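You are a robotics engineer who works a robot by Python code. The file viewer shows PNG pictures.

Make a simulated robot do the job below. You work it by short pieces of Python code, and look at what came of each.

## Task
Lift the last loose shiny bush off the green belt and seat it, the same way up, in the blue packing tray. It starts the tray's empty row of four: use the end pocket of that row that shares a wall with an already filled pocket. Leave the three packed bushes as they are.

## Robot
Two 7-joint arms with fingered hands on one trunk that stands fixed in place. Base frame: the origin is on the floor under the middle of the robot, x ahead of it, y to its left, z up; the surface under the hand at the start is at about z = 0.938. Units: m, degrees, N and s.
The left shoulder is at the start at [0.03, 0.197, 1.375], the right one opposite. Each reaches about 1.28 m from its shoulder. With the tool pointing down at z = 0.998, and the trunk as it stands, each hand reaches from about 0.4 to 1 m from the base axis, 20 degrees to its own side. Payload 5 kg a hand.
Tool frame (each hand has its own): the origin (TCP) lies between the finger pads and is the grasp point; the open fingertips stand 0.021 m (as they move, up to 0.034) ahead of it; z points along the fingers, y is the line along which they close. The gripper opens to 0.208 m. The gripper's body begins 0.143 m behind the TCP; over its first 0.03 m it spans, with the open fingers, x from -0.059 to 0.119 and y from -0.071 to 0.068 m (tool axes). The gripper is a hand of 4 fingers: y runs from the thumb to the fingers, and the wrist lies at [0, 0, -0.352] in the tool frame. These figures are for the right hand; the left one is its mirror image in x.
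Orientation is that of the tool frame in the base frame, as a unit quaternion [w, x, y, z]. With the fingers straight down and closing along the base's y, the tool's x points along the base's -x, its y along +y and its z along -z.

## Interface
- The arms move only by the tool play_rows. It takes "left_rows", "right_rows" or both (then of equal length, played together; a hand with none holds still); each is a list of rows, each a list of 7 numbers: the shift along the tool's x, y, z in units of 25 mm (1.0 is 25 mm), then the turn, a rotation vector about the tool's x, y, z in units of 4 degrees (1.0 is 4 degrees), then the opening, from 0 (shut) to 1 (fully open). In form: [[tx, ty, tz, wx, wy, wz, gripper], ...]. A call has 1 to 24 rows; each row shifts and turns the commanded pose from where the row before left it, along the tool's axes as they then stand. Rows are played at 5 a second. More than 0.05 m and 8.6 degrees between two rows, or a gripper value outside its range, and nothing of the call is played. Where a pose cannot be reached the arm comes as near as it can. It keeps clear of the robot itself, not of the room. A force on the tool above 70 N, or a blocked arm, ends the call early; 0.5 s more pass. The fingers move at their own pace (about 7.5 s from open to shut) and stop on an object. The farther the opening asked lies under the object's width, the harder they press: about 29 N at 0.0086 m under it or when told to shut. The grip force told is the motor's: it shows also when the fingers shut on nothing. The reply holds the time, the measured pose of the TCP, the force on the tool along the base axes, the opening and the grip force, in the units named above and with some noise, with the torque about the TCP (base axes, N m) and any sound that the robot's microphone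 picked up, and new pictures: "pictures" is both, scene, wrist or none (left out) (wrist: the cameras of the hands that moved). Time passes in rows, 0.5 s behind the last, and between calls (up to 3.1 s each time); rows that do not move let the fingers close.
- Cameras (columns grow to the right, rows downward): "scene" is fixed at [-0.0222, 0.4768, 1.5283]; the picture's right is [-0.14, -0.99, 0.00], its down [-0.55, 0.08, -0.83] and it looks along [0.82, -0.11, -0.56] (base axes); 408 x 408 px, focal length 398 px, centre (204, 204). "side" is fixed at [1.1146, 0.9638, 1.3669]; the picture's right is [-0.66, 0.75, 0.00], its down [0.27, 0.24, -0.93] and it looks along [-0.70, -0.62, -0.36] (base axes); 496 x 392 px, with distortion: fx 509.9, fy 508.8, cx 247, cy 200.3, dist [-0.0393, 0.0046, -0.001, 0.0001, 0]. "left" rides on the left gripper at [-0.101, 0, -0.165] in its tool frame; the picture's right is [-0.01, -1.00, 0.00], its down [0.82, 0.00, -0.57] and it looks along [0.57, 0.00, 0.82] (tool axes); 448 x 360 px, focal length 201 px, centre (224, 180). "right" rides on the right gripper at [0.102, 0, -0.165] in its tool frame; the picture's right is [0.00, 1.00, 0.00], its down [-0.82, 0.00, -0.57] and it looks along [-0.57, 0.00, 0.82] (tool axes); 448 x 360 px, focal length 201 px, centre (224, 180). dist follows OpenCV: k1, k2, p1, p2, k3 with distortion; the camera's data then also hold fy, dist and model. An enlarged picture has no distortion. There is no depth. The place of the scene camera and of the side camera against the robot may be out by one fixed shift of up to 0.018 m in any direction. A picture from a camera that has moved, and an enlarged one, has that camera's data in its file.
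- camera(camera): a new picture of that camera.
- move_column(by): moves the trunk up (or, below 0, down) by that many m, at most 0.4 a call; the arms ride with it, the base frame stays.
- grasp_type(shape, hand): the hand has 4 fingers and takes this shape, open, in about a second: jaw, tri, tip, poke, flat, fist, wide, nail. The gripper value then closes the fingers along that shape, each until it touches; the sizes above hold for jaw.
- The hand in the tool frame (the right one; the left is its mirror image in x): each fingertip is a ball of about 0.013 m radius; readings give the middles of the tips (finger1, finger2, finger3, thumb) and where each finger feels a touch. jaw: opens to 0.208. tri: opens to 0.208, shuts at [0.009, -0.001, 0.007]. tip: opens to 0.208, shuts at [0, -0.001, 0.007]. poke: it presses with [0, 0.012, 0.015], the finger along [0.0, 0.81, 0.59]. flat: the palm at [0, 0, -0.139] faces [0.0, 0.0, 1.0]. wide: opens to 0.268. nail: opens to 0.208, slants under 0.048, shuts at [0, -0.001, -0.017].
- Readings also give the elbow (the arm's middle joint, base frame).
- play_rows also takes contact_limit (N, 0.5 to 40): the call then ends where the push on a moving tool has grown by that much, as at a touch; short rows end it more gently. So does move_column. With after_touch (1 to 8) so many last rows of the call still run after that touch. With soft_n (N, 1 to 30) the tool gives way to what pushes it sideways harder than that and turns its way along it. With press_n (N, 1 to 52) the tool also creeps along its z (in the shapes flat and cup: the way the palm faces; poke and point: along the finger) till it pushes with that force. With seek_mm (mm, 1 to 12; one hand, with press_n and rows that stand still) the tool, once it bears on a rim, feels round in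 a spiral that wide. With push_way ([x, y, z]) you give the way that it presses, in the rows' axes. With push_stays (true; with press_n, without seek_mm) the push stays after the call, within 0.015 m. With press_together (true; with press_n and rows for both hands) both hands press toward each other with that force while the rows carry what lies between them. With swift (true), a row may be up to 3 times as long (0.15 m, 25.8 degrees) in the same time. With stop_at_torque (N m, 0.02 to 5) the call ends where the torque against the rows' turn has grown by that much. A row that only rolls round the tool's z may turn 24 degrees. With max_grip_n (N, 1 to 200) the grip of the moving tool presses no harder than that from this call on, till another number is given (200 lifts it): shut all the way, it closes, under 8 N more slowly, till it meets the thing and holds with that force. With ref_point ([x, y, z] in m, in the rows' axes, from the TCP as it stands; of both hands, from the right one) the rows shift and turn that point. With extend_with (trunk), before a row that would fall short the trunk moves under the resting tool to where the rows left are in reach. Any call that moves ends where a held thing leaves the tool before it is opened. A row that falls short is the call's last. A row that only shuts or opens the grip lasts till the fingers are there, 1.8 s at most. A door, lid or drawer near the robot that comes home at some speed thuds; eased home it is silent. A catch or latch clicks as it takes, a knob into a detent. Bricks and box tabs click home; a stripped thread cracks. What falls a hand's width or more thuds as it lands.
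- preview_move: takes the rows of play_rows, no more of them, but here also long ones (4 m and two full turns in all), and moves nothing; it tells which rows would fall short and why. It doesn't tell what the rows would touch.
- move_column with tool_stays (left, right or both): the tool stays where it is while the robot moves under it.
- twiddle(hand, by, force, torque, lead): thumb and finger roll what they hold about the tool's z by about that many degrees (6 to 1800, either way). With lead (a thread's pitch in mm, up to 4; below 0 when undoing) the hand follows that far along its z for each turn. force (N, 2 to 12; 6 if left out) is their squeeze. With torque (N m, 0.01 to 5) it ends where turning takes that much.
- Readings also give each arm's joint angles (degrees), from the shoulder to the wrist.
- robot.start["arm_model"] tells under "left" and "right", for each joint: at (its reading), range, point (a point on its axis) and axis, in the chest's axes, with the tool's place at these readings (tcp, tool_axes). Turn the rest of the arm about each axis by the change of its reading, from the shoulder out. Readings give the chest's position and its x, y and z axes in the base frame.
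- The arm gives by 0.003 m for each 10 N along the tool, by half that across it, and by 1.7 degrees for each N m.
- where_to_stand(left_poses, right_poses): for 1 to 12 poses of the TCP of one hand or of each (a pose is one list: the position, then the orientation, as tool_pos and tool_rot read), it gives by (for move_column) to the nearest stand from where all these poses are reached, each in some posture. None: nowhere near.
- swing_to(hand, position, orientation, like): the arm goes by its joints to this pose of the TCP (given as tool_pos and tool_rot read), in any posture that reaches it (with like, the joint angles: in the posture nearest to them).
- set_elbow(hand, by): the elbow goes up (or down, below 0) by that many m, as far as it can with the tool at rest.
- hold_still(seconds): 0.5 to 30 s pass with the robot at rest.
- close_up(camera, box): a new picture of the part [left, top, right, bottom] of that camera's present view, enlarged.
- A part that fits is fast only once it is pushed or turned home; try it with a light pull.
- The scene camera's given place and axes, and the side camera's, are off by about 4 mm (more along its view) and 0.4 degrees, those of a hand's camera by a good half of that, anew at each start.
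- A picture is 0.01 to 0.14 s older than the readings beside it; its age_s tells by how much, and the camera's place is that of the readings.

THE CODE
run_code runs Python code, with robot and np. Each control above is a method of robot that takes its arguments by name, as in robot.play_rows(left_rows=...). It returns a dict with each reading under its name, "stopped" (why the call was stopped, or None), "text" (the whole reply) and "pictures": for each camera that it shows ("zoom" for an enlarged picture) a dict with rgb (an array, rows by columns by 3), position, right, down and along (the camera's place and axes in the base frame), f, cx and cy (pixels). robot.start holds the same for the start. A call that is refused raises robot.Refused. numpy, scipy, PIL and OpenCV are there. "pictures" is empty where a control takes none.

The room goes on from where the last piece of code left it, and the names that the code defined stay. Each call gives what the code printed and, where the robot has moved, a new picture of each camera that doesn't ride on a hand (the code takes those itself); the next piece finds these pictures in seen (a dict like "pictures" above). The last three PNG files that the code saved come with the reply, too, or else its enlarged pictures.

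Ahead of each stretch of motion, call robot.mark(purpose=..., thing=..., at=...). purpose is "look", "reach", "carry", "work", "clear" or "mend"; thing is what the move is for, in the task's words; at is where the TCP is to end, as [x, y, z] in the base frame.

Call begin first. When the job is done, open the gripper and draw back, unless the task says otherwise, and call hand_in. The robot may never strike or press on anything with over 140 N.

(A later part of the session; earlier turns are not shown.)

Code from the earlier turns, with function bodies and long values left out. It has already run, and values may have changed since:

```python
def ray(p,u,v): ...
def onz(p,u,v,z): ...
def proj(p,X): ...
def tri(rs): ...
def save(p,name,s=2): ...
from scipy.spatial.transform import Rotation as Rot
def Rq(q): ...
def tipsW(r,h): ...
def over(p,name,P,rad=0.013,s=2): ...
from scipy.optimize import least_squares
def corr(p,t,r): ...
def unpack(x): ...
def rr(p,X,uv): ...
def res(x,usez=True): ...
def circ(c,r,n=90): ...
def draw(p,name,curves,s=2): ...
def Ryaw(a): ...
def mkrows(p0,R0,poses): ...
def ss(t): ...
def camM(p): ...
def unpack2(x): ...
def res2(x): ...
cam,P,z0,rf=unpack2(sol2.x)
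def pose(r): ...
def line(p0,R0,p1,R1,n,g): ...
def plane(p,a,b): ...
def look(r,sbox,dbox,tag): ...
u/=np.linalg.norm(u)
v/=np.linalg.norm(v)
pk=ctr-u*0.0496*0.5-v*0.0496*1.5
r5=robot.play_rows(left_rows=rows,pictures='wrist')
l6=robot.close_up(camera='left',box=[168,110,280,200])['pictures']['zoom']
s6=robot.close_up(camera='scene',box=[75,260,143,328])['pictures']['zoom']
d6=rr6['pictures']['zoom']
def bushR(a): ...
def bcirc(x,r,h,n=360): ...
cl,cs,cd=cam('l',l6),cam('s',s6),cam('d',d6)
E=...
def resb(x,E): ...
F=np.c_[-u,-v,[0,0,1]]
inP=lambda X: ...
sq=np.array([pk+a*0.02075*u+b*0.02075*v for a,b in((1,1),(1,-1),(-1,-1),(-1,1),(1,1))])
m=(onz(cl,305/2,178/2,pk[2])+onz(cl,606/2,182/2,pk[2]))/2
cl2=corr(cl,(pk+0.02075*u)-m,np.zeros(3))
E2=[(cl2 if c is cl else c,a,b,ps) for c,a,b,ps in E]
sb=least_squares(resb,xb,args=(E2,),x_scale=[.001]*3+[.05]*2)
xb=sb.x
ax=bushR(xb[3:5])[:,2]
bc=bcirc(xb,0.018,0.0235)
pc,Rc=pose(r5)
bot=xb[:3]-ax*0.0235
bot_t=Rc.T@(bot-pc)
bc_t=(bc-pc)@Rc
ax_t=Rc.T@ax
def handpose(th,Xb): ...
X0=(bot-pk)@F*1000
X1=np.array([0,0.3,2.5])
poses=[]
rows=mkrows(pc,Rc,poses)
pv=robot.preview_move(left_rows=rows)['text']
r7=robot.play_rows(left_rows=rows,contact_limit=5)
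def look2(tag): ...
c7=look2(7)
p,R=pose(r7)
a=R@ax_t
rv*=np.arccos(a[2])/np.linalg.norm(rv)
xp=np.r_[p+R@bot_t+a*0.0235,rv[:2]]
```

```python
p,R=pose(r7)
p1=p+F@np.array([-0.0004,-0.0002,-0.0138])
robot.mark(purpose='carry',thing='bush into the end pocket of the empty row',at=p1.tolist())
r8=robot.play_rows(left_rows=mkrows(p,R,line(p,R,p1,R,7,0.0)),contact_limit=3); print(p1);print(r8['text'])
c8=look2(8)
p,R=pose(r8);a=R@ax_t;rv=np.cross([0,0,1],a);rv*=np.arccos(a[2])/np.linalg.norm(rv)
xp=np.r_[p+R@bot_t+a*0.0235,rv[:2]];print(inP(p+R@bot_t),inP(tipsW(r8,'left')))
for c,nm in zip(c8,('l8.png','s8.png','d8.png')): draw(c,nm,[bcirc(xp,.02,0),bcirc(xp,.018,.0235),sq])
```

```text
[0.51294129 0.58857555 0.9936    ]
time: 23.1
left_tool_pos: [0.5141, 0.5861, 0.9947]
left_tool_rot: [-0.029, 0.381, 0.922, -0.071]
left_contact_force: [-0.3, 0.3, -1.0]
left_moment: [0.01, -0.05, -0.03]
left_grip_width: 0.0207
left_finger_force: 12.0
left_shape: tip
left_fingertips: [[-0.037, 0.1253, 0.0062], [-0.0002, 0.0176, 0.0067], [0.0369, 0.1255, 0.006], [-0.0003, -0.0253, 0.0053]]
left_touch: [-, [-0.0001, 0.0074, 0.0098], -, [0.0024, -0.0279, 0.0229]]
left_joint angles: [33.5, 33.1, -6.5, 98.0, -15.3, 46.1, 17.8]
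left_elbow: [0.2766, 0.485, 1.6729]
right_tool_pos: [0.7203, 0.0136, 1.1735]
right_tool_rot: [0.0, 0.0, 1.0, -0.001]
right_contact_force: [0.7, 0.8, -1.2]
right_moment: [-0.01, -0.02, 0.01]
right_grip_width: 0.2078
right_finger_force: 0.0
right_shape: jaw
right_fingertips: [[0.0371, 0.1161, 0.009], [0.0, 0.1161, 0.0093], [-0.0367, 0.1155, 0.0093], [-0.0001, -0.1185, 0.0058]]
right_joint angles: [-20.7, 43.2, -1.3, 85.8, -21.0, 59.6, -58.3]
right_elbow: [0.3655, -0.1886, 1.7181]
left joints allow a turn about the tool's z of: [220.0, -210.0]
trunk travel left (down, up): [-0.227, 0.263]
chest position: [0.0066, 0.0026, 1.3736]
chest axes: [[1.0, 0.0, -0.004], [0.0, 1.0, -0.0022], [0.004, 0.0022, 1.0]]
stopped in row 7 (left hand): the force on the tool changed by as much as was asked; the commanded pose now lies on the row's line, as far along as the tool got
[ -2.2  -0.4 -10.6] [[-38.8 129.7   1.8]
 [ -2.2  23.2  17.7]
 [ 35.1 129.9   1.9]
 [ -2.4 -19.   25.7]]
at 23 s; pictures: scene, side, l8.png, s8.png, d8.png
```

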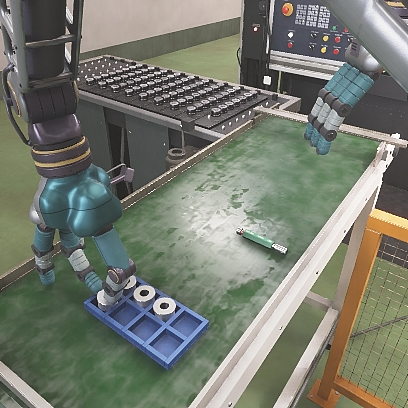

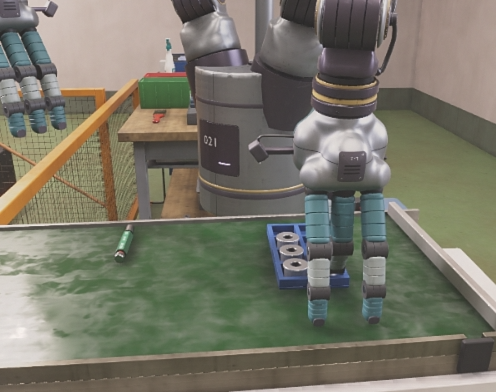

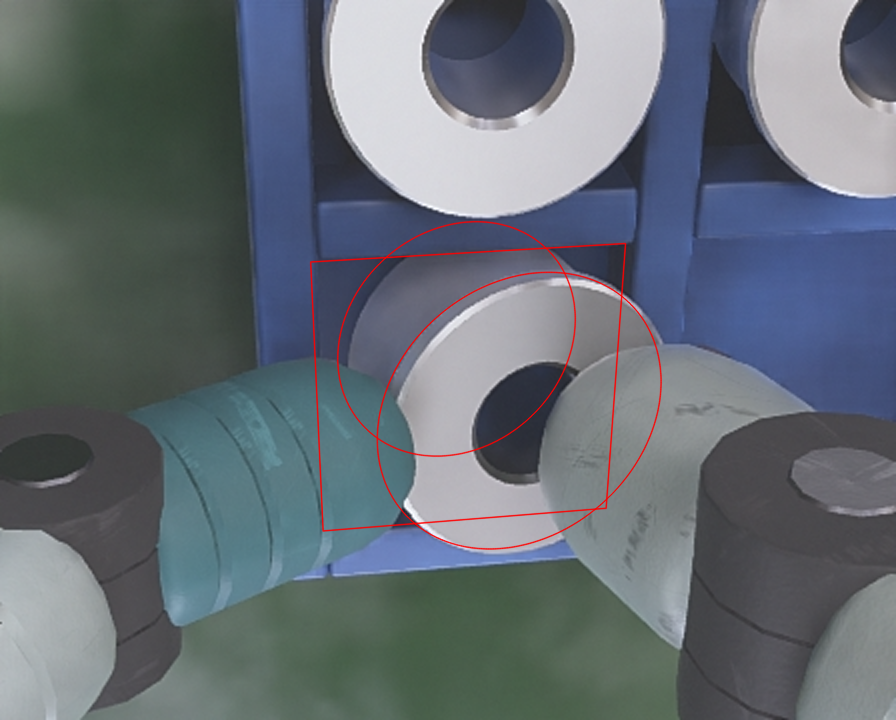

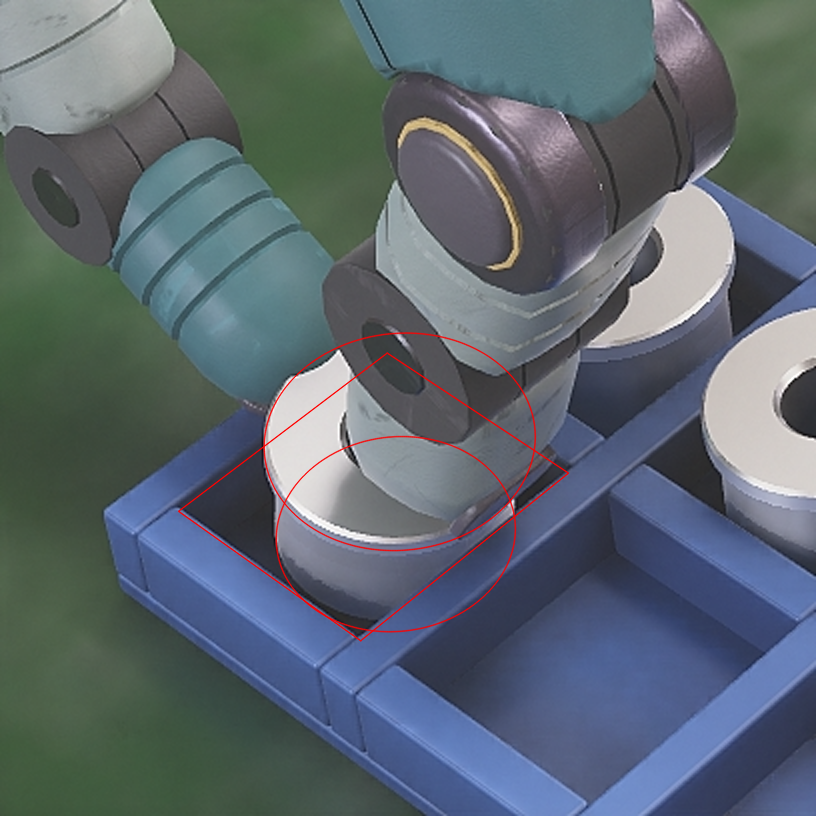

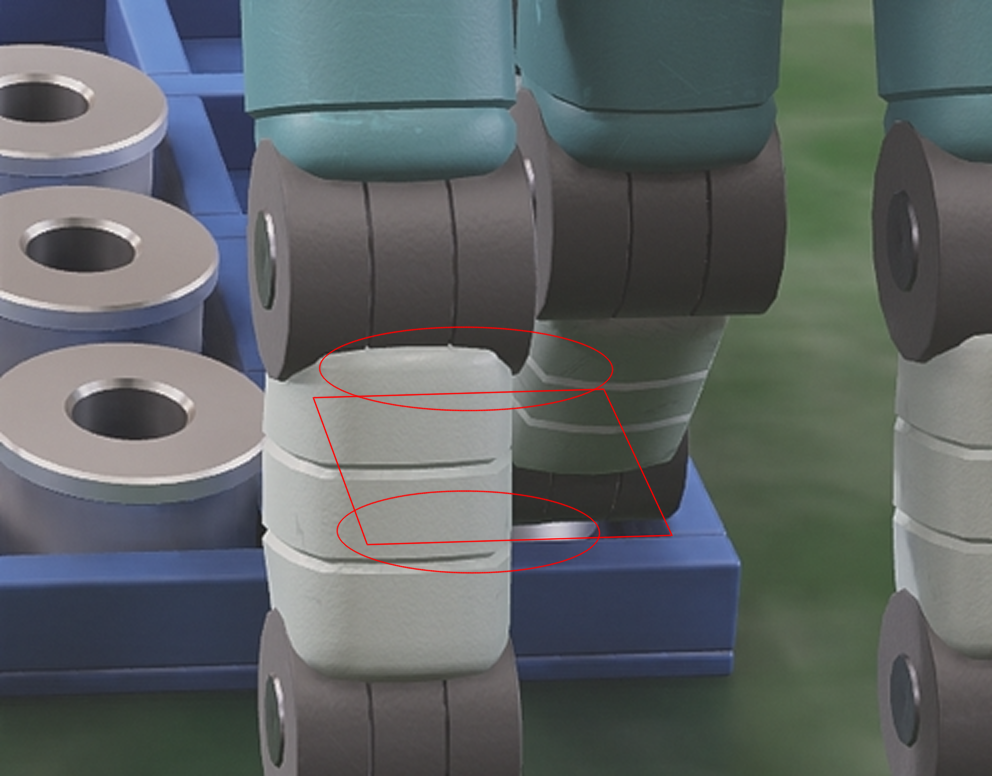

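```python
p,R=pose(r8)
ups=[0,0.0003,0.001,0.002,0.003]
poses=[(p+F@np.array([0.001*min((i+1)/2,1),0,z]),R,0.22) for i,z in enumerate(ups)]
robot.mark(purpose='clear',thing='bush in its pocket',at=poses[-1][0].tolist())
r9=robot.play_rows(left_rows=mkrows(p,R,poses)); print(r9['text'])
c9=look2(9)
for c,nm in zip(c9,('l9.png','s9.png','d9.png')): draw(c,nm,[sq])
```

```text
time: 25.2
left_tool_pos: [0.5139, 0.5882, 0.998]
left_tool_rot: [-0.029, 0.379, 0.922, -0.071]
left_contact_force: [0.1, -0.1, 0.2]
left_moment: [0.0, -0.06, -0.01]
left_grip_width: 0.0465
left_finger_force: 0.1
left_shape: tip
left_fingertips: [[-0.0369, 0.1644, -0.0204], [0.0004, 0.0342, 0.0076], [0.0369, 0.1646, -0.0199], [0.0005, -0.0387, 0.0065]]
left_joint angles: [33.5, 32.9, -6.5, 98.0, -15.3, 46.3, 17.6]
left_elbow: [0.2737, 0.4854, 1.674]
right_tool_pos: [0.7203, 0.0136, 1.1736]
right_tool_rot: [0.0, 0.0, 1.0, -0.001]
right_contact_force: [-0.4, 0.8, -0.5]
right_moment: [-0.04, -0.02, -0.01]
right_grip_width: 0.2078
right_finger_force: 0.1
right_shape: jaw
right_fingertips: [[0.0371, 0.1161, 0.009], [0.0, 0.1161, 0.0093], [-0.0367, 0.1155, 0.0093], [-0.0001, -0.1185, 0.0058]]
right_joint angles: [-20.7, 43.2, -1.3, 85.8, -21.0, 59.6, -58.3]
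right_elbow: [0.3655, -0.1886, 1.7181]
left joints allow a turn about the tool's z of: [220.0, -210.0]
trunk travel left (down, up): [-0.227, 0.263]
chest position: [0.0065, 0.0024, 1.3737]
chest axes: [[1.0, 0.0, -0.004], [0.0, 1.0, -0.0021], [0.004, 0.0021, 1.0]]
at 25 s; pictures: scene, side, l9.png, s9.png, d9.png
```

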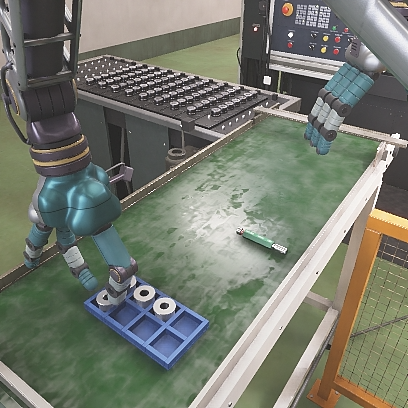

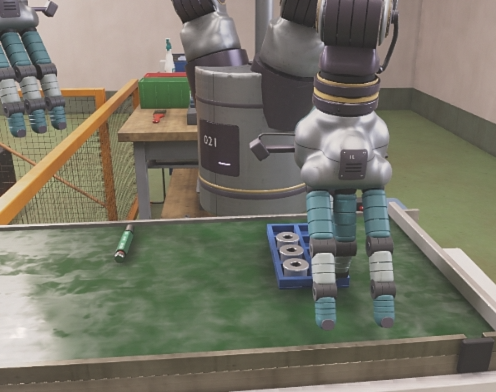

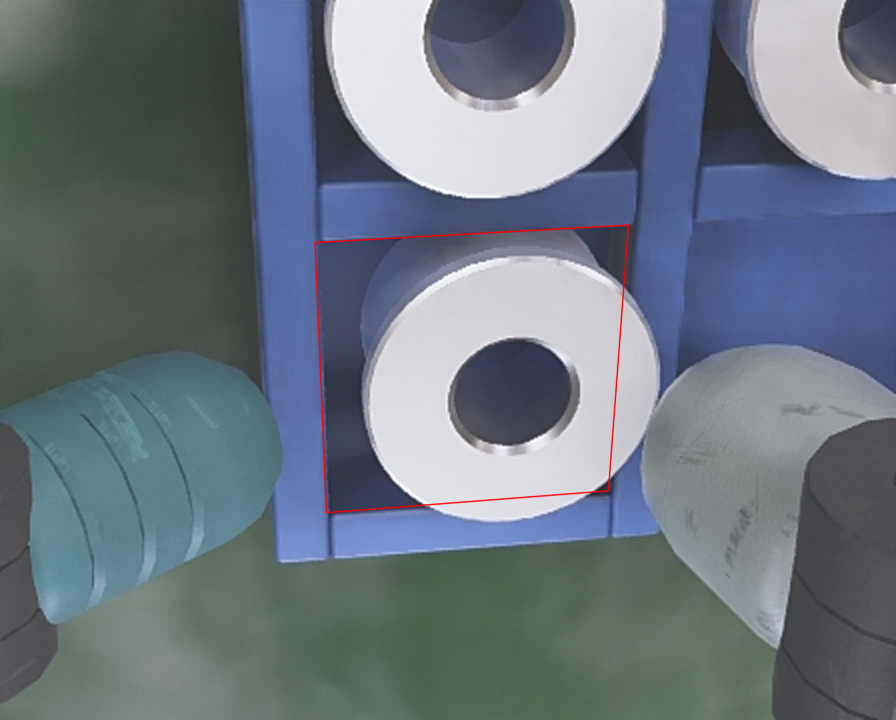

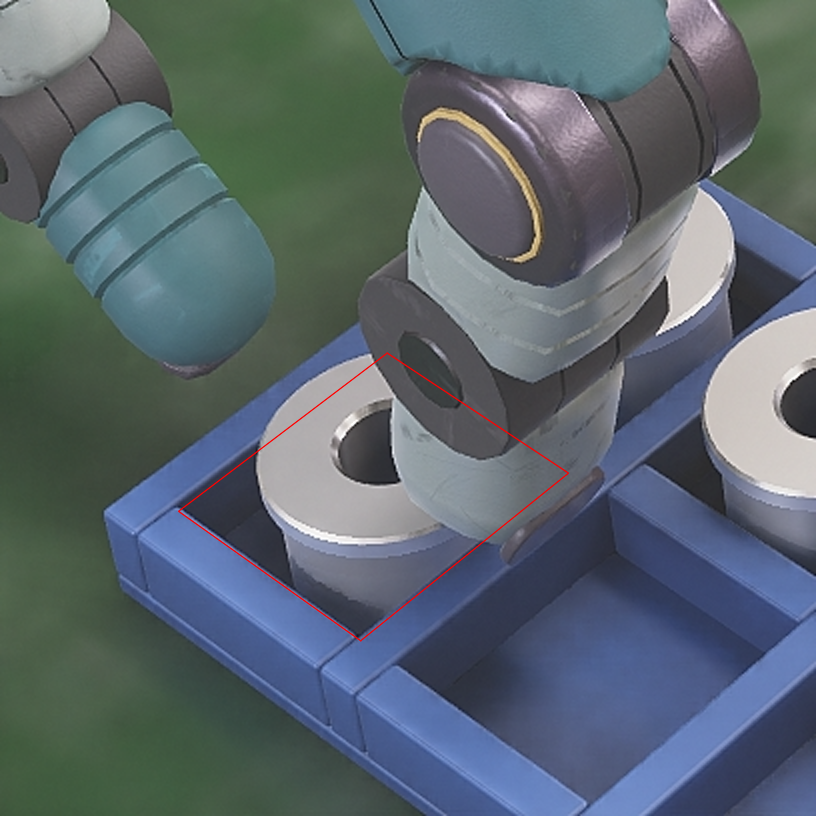

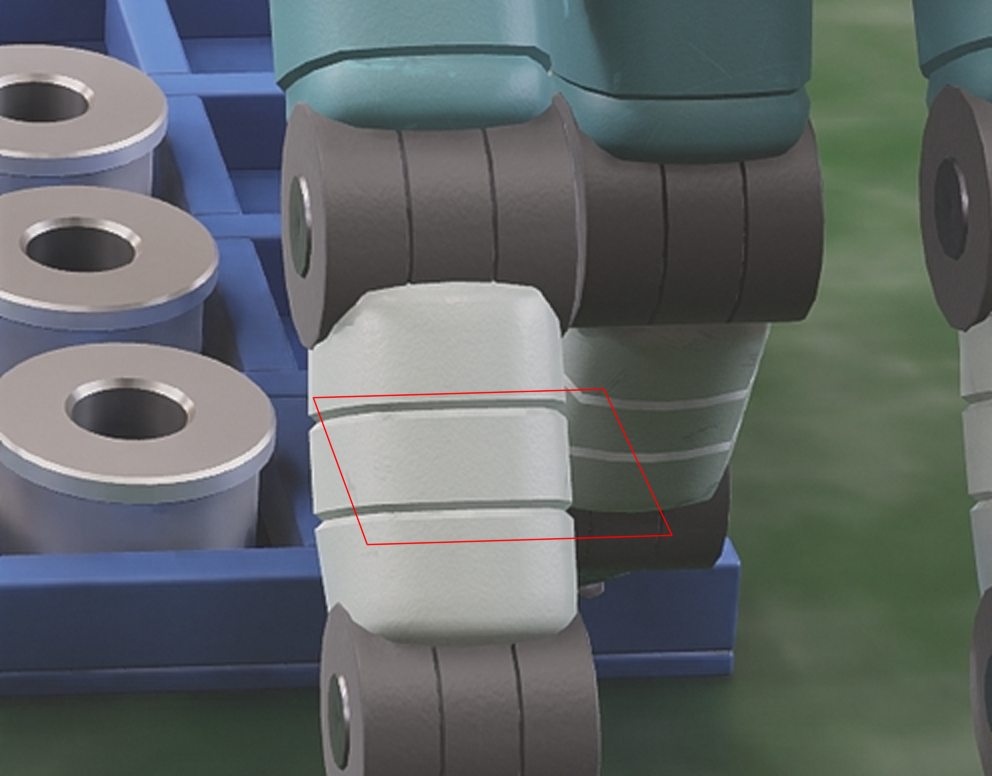

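```python
p,R=pose(r9)
p1=np.array([p[0],p[1]+0.01,1.17])
rows=mkrows(p,R,line(p,R,p1,Ryaw(-45),14,0.6))
for i in range(2): rows[i][6]=0.22
assert 'every row is in reach' in robot.preview_move(left_rows=rows)['text']
robot.mark(purpose='clear',thing='blue packing tray',at=p1.tolist())
r10=robot.play_rows(left_rows=rows); print(r10['text'])
sE=robot.close_up(camera='scene',box=[78,255,214,391])['pictures']['zoom']
dE=robot.close_up(camera='side',box=[250,200,370,310])['pictures']['zoom']
save(sE,'sE.png');save(dE,'dE.png')
```

```text
time: 28.5
left_tool_pos: [0.5139, 0.5966, 1.1717]
left_tool_rot: [0.0, 0.384, 0.923, -0.002]
left_contact_force: [0.1, -0.5, -0.8]
left_moment: [0.01, -0.01, 0.02]
left_grip_width: 0.1239
left_finger_force: 0.1
left_shape: tip
left_fingertips: [[-0.0369, 0.1644, -0.0204], [-0.0001, 0.0748, 0.0079], [0.0369, 0.1646, -0.0199], [-0.0002, -0.0778, 0.0066]]
left_joint angles: [27.5, 15.3, -7.7, 102.9, -18.2, 51.8, 20.2]
left_elbow: [0.1766, 0.4292, 1.7704]
right_tool_pos: [0.7202, 0.0137, 1.1735]
right_tool_rot: [0.0, 0.0, 1.0, -0.001]
right_contact_force: [-0.5, -0.9, -0.5]
right_moment: [0.03, -0.03, -0.04]
right_grip_width: 0.2078
right_finger_force: 0.1
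right_shape: jaw
right_fingertips: [[0.0371, 0.1161, 0.009], [0.0, 0.1161, 0.0093], [-0.0367, 0.1155, 0.0093], [-0.0001, -0.1185, 0.0058]]
right_joint angles: [-20.7, 43.3, -1.3, 85.7, -21.0, 59.7, -58.3]
right_elbow: [0.3655, -0.1886, 1.7181]
left joints allow a turn about the tool's z of: [200.0, -220.0]
trunk travel left (down, up): [-0.227, 0.263]
chest position: [0.0061, 0.0023, 1.3737]
chest axes: [[1.0, 0.0, -0.0037], [0.0, 1.0, -0.002], [0.0037, 0.002, 1.0]]
at 28 s; pictures: scene, side, sE.png, dE.png
```

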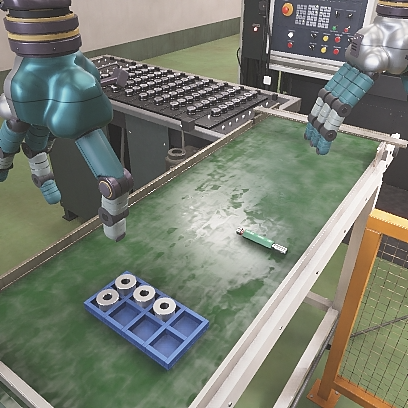

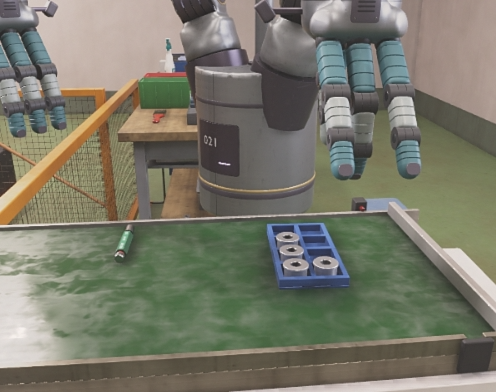

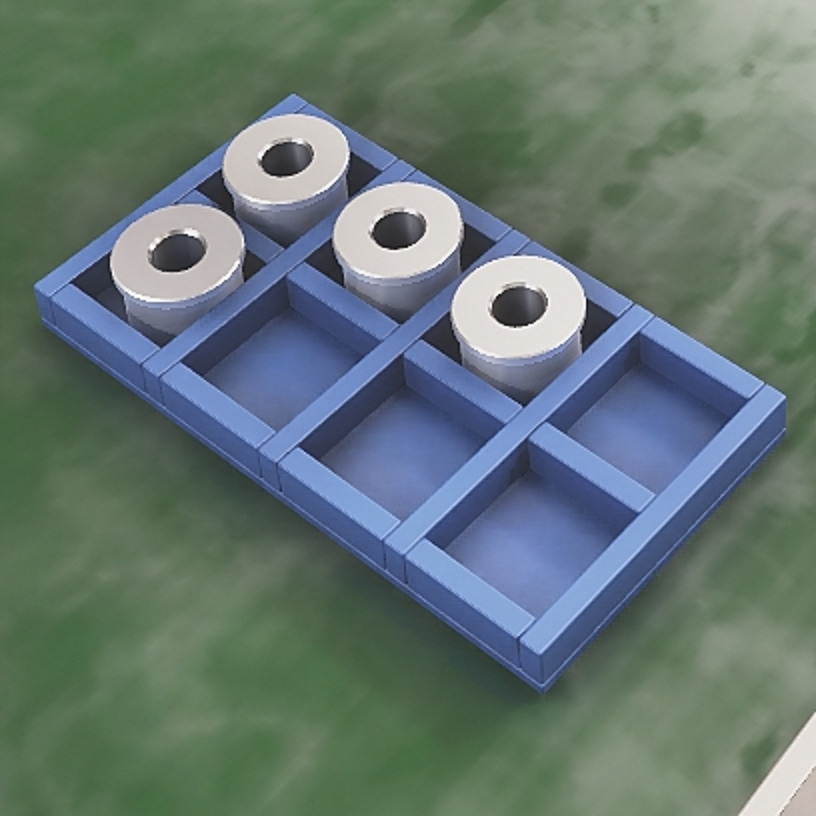

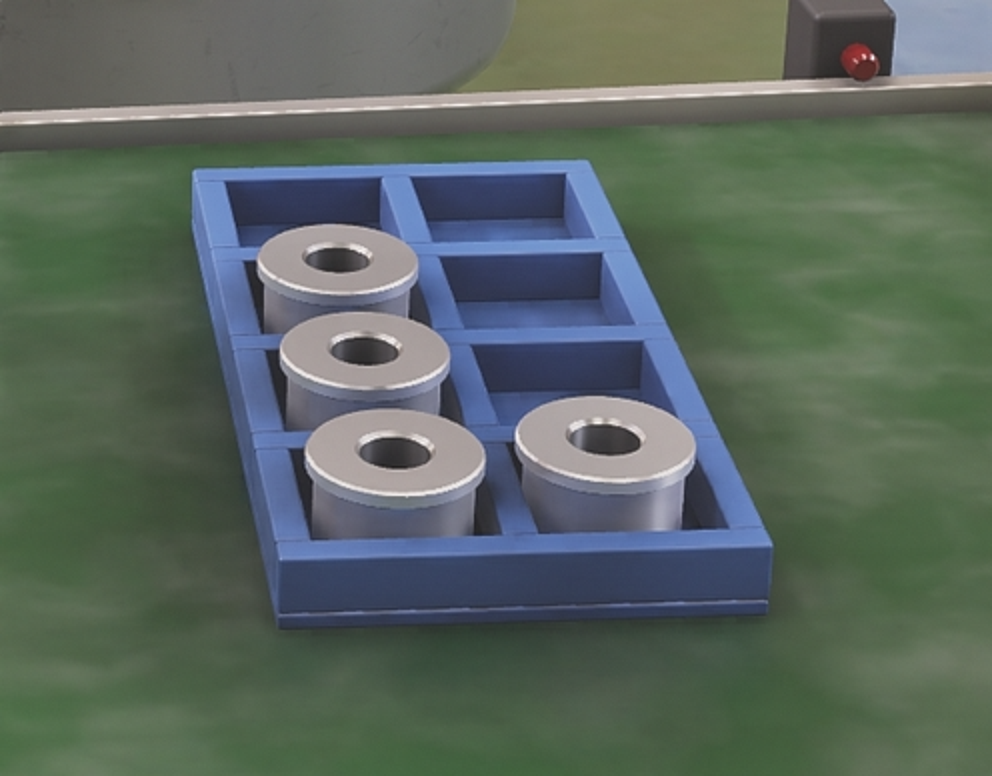

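```python
for k,a,b in(('new',(177.5,250),(606,437.5)),('b1',(286.5,158),(395,451))):
    X,e=tri([ray(cam('s',sE),a[0]/2,a[1]/2),ray(cam('d',dE),b[0]/2,b[1]/2)]);print(k,inP(X),np.round(e,4))
```

```text
new [-2.7 -2.6 10.5] [0.0002 0.0002]
b1 [-50.4   0.1  10.1] [0.0001 0.0001]
at 28 s; pictures: none, as the robot has not moved
```

Request:
hand_in()

```text
Handed in.
```

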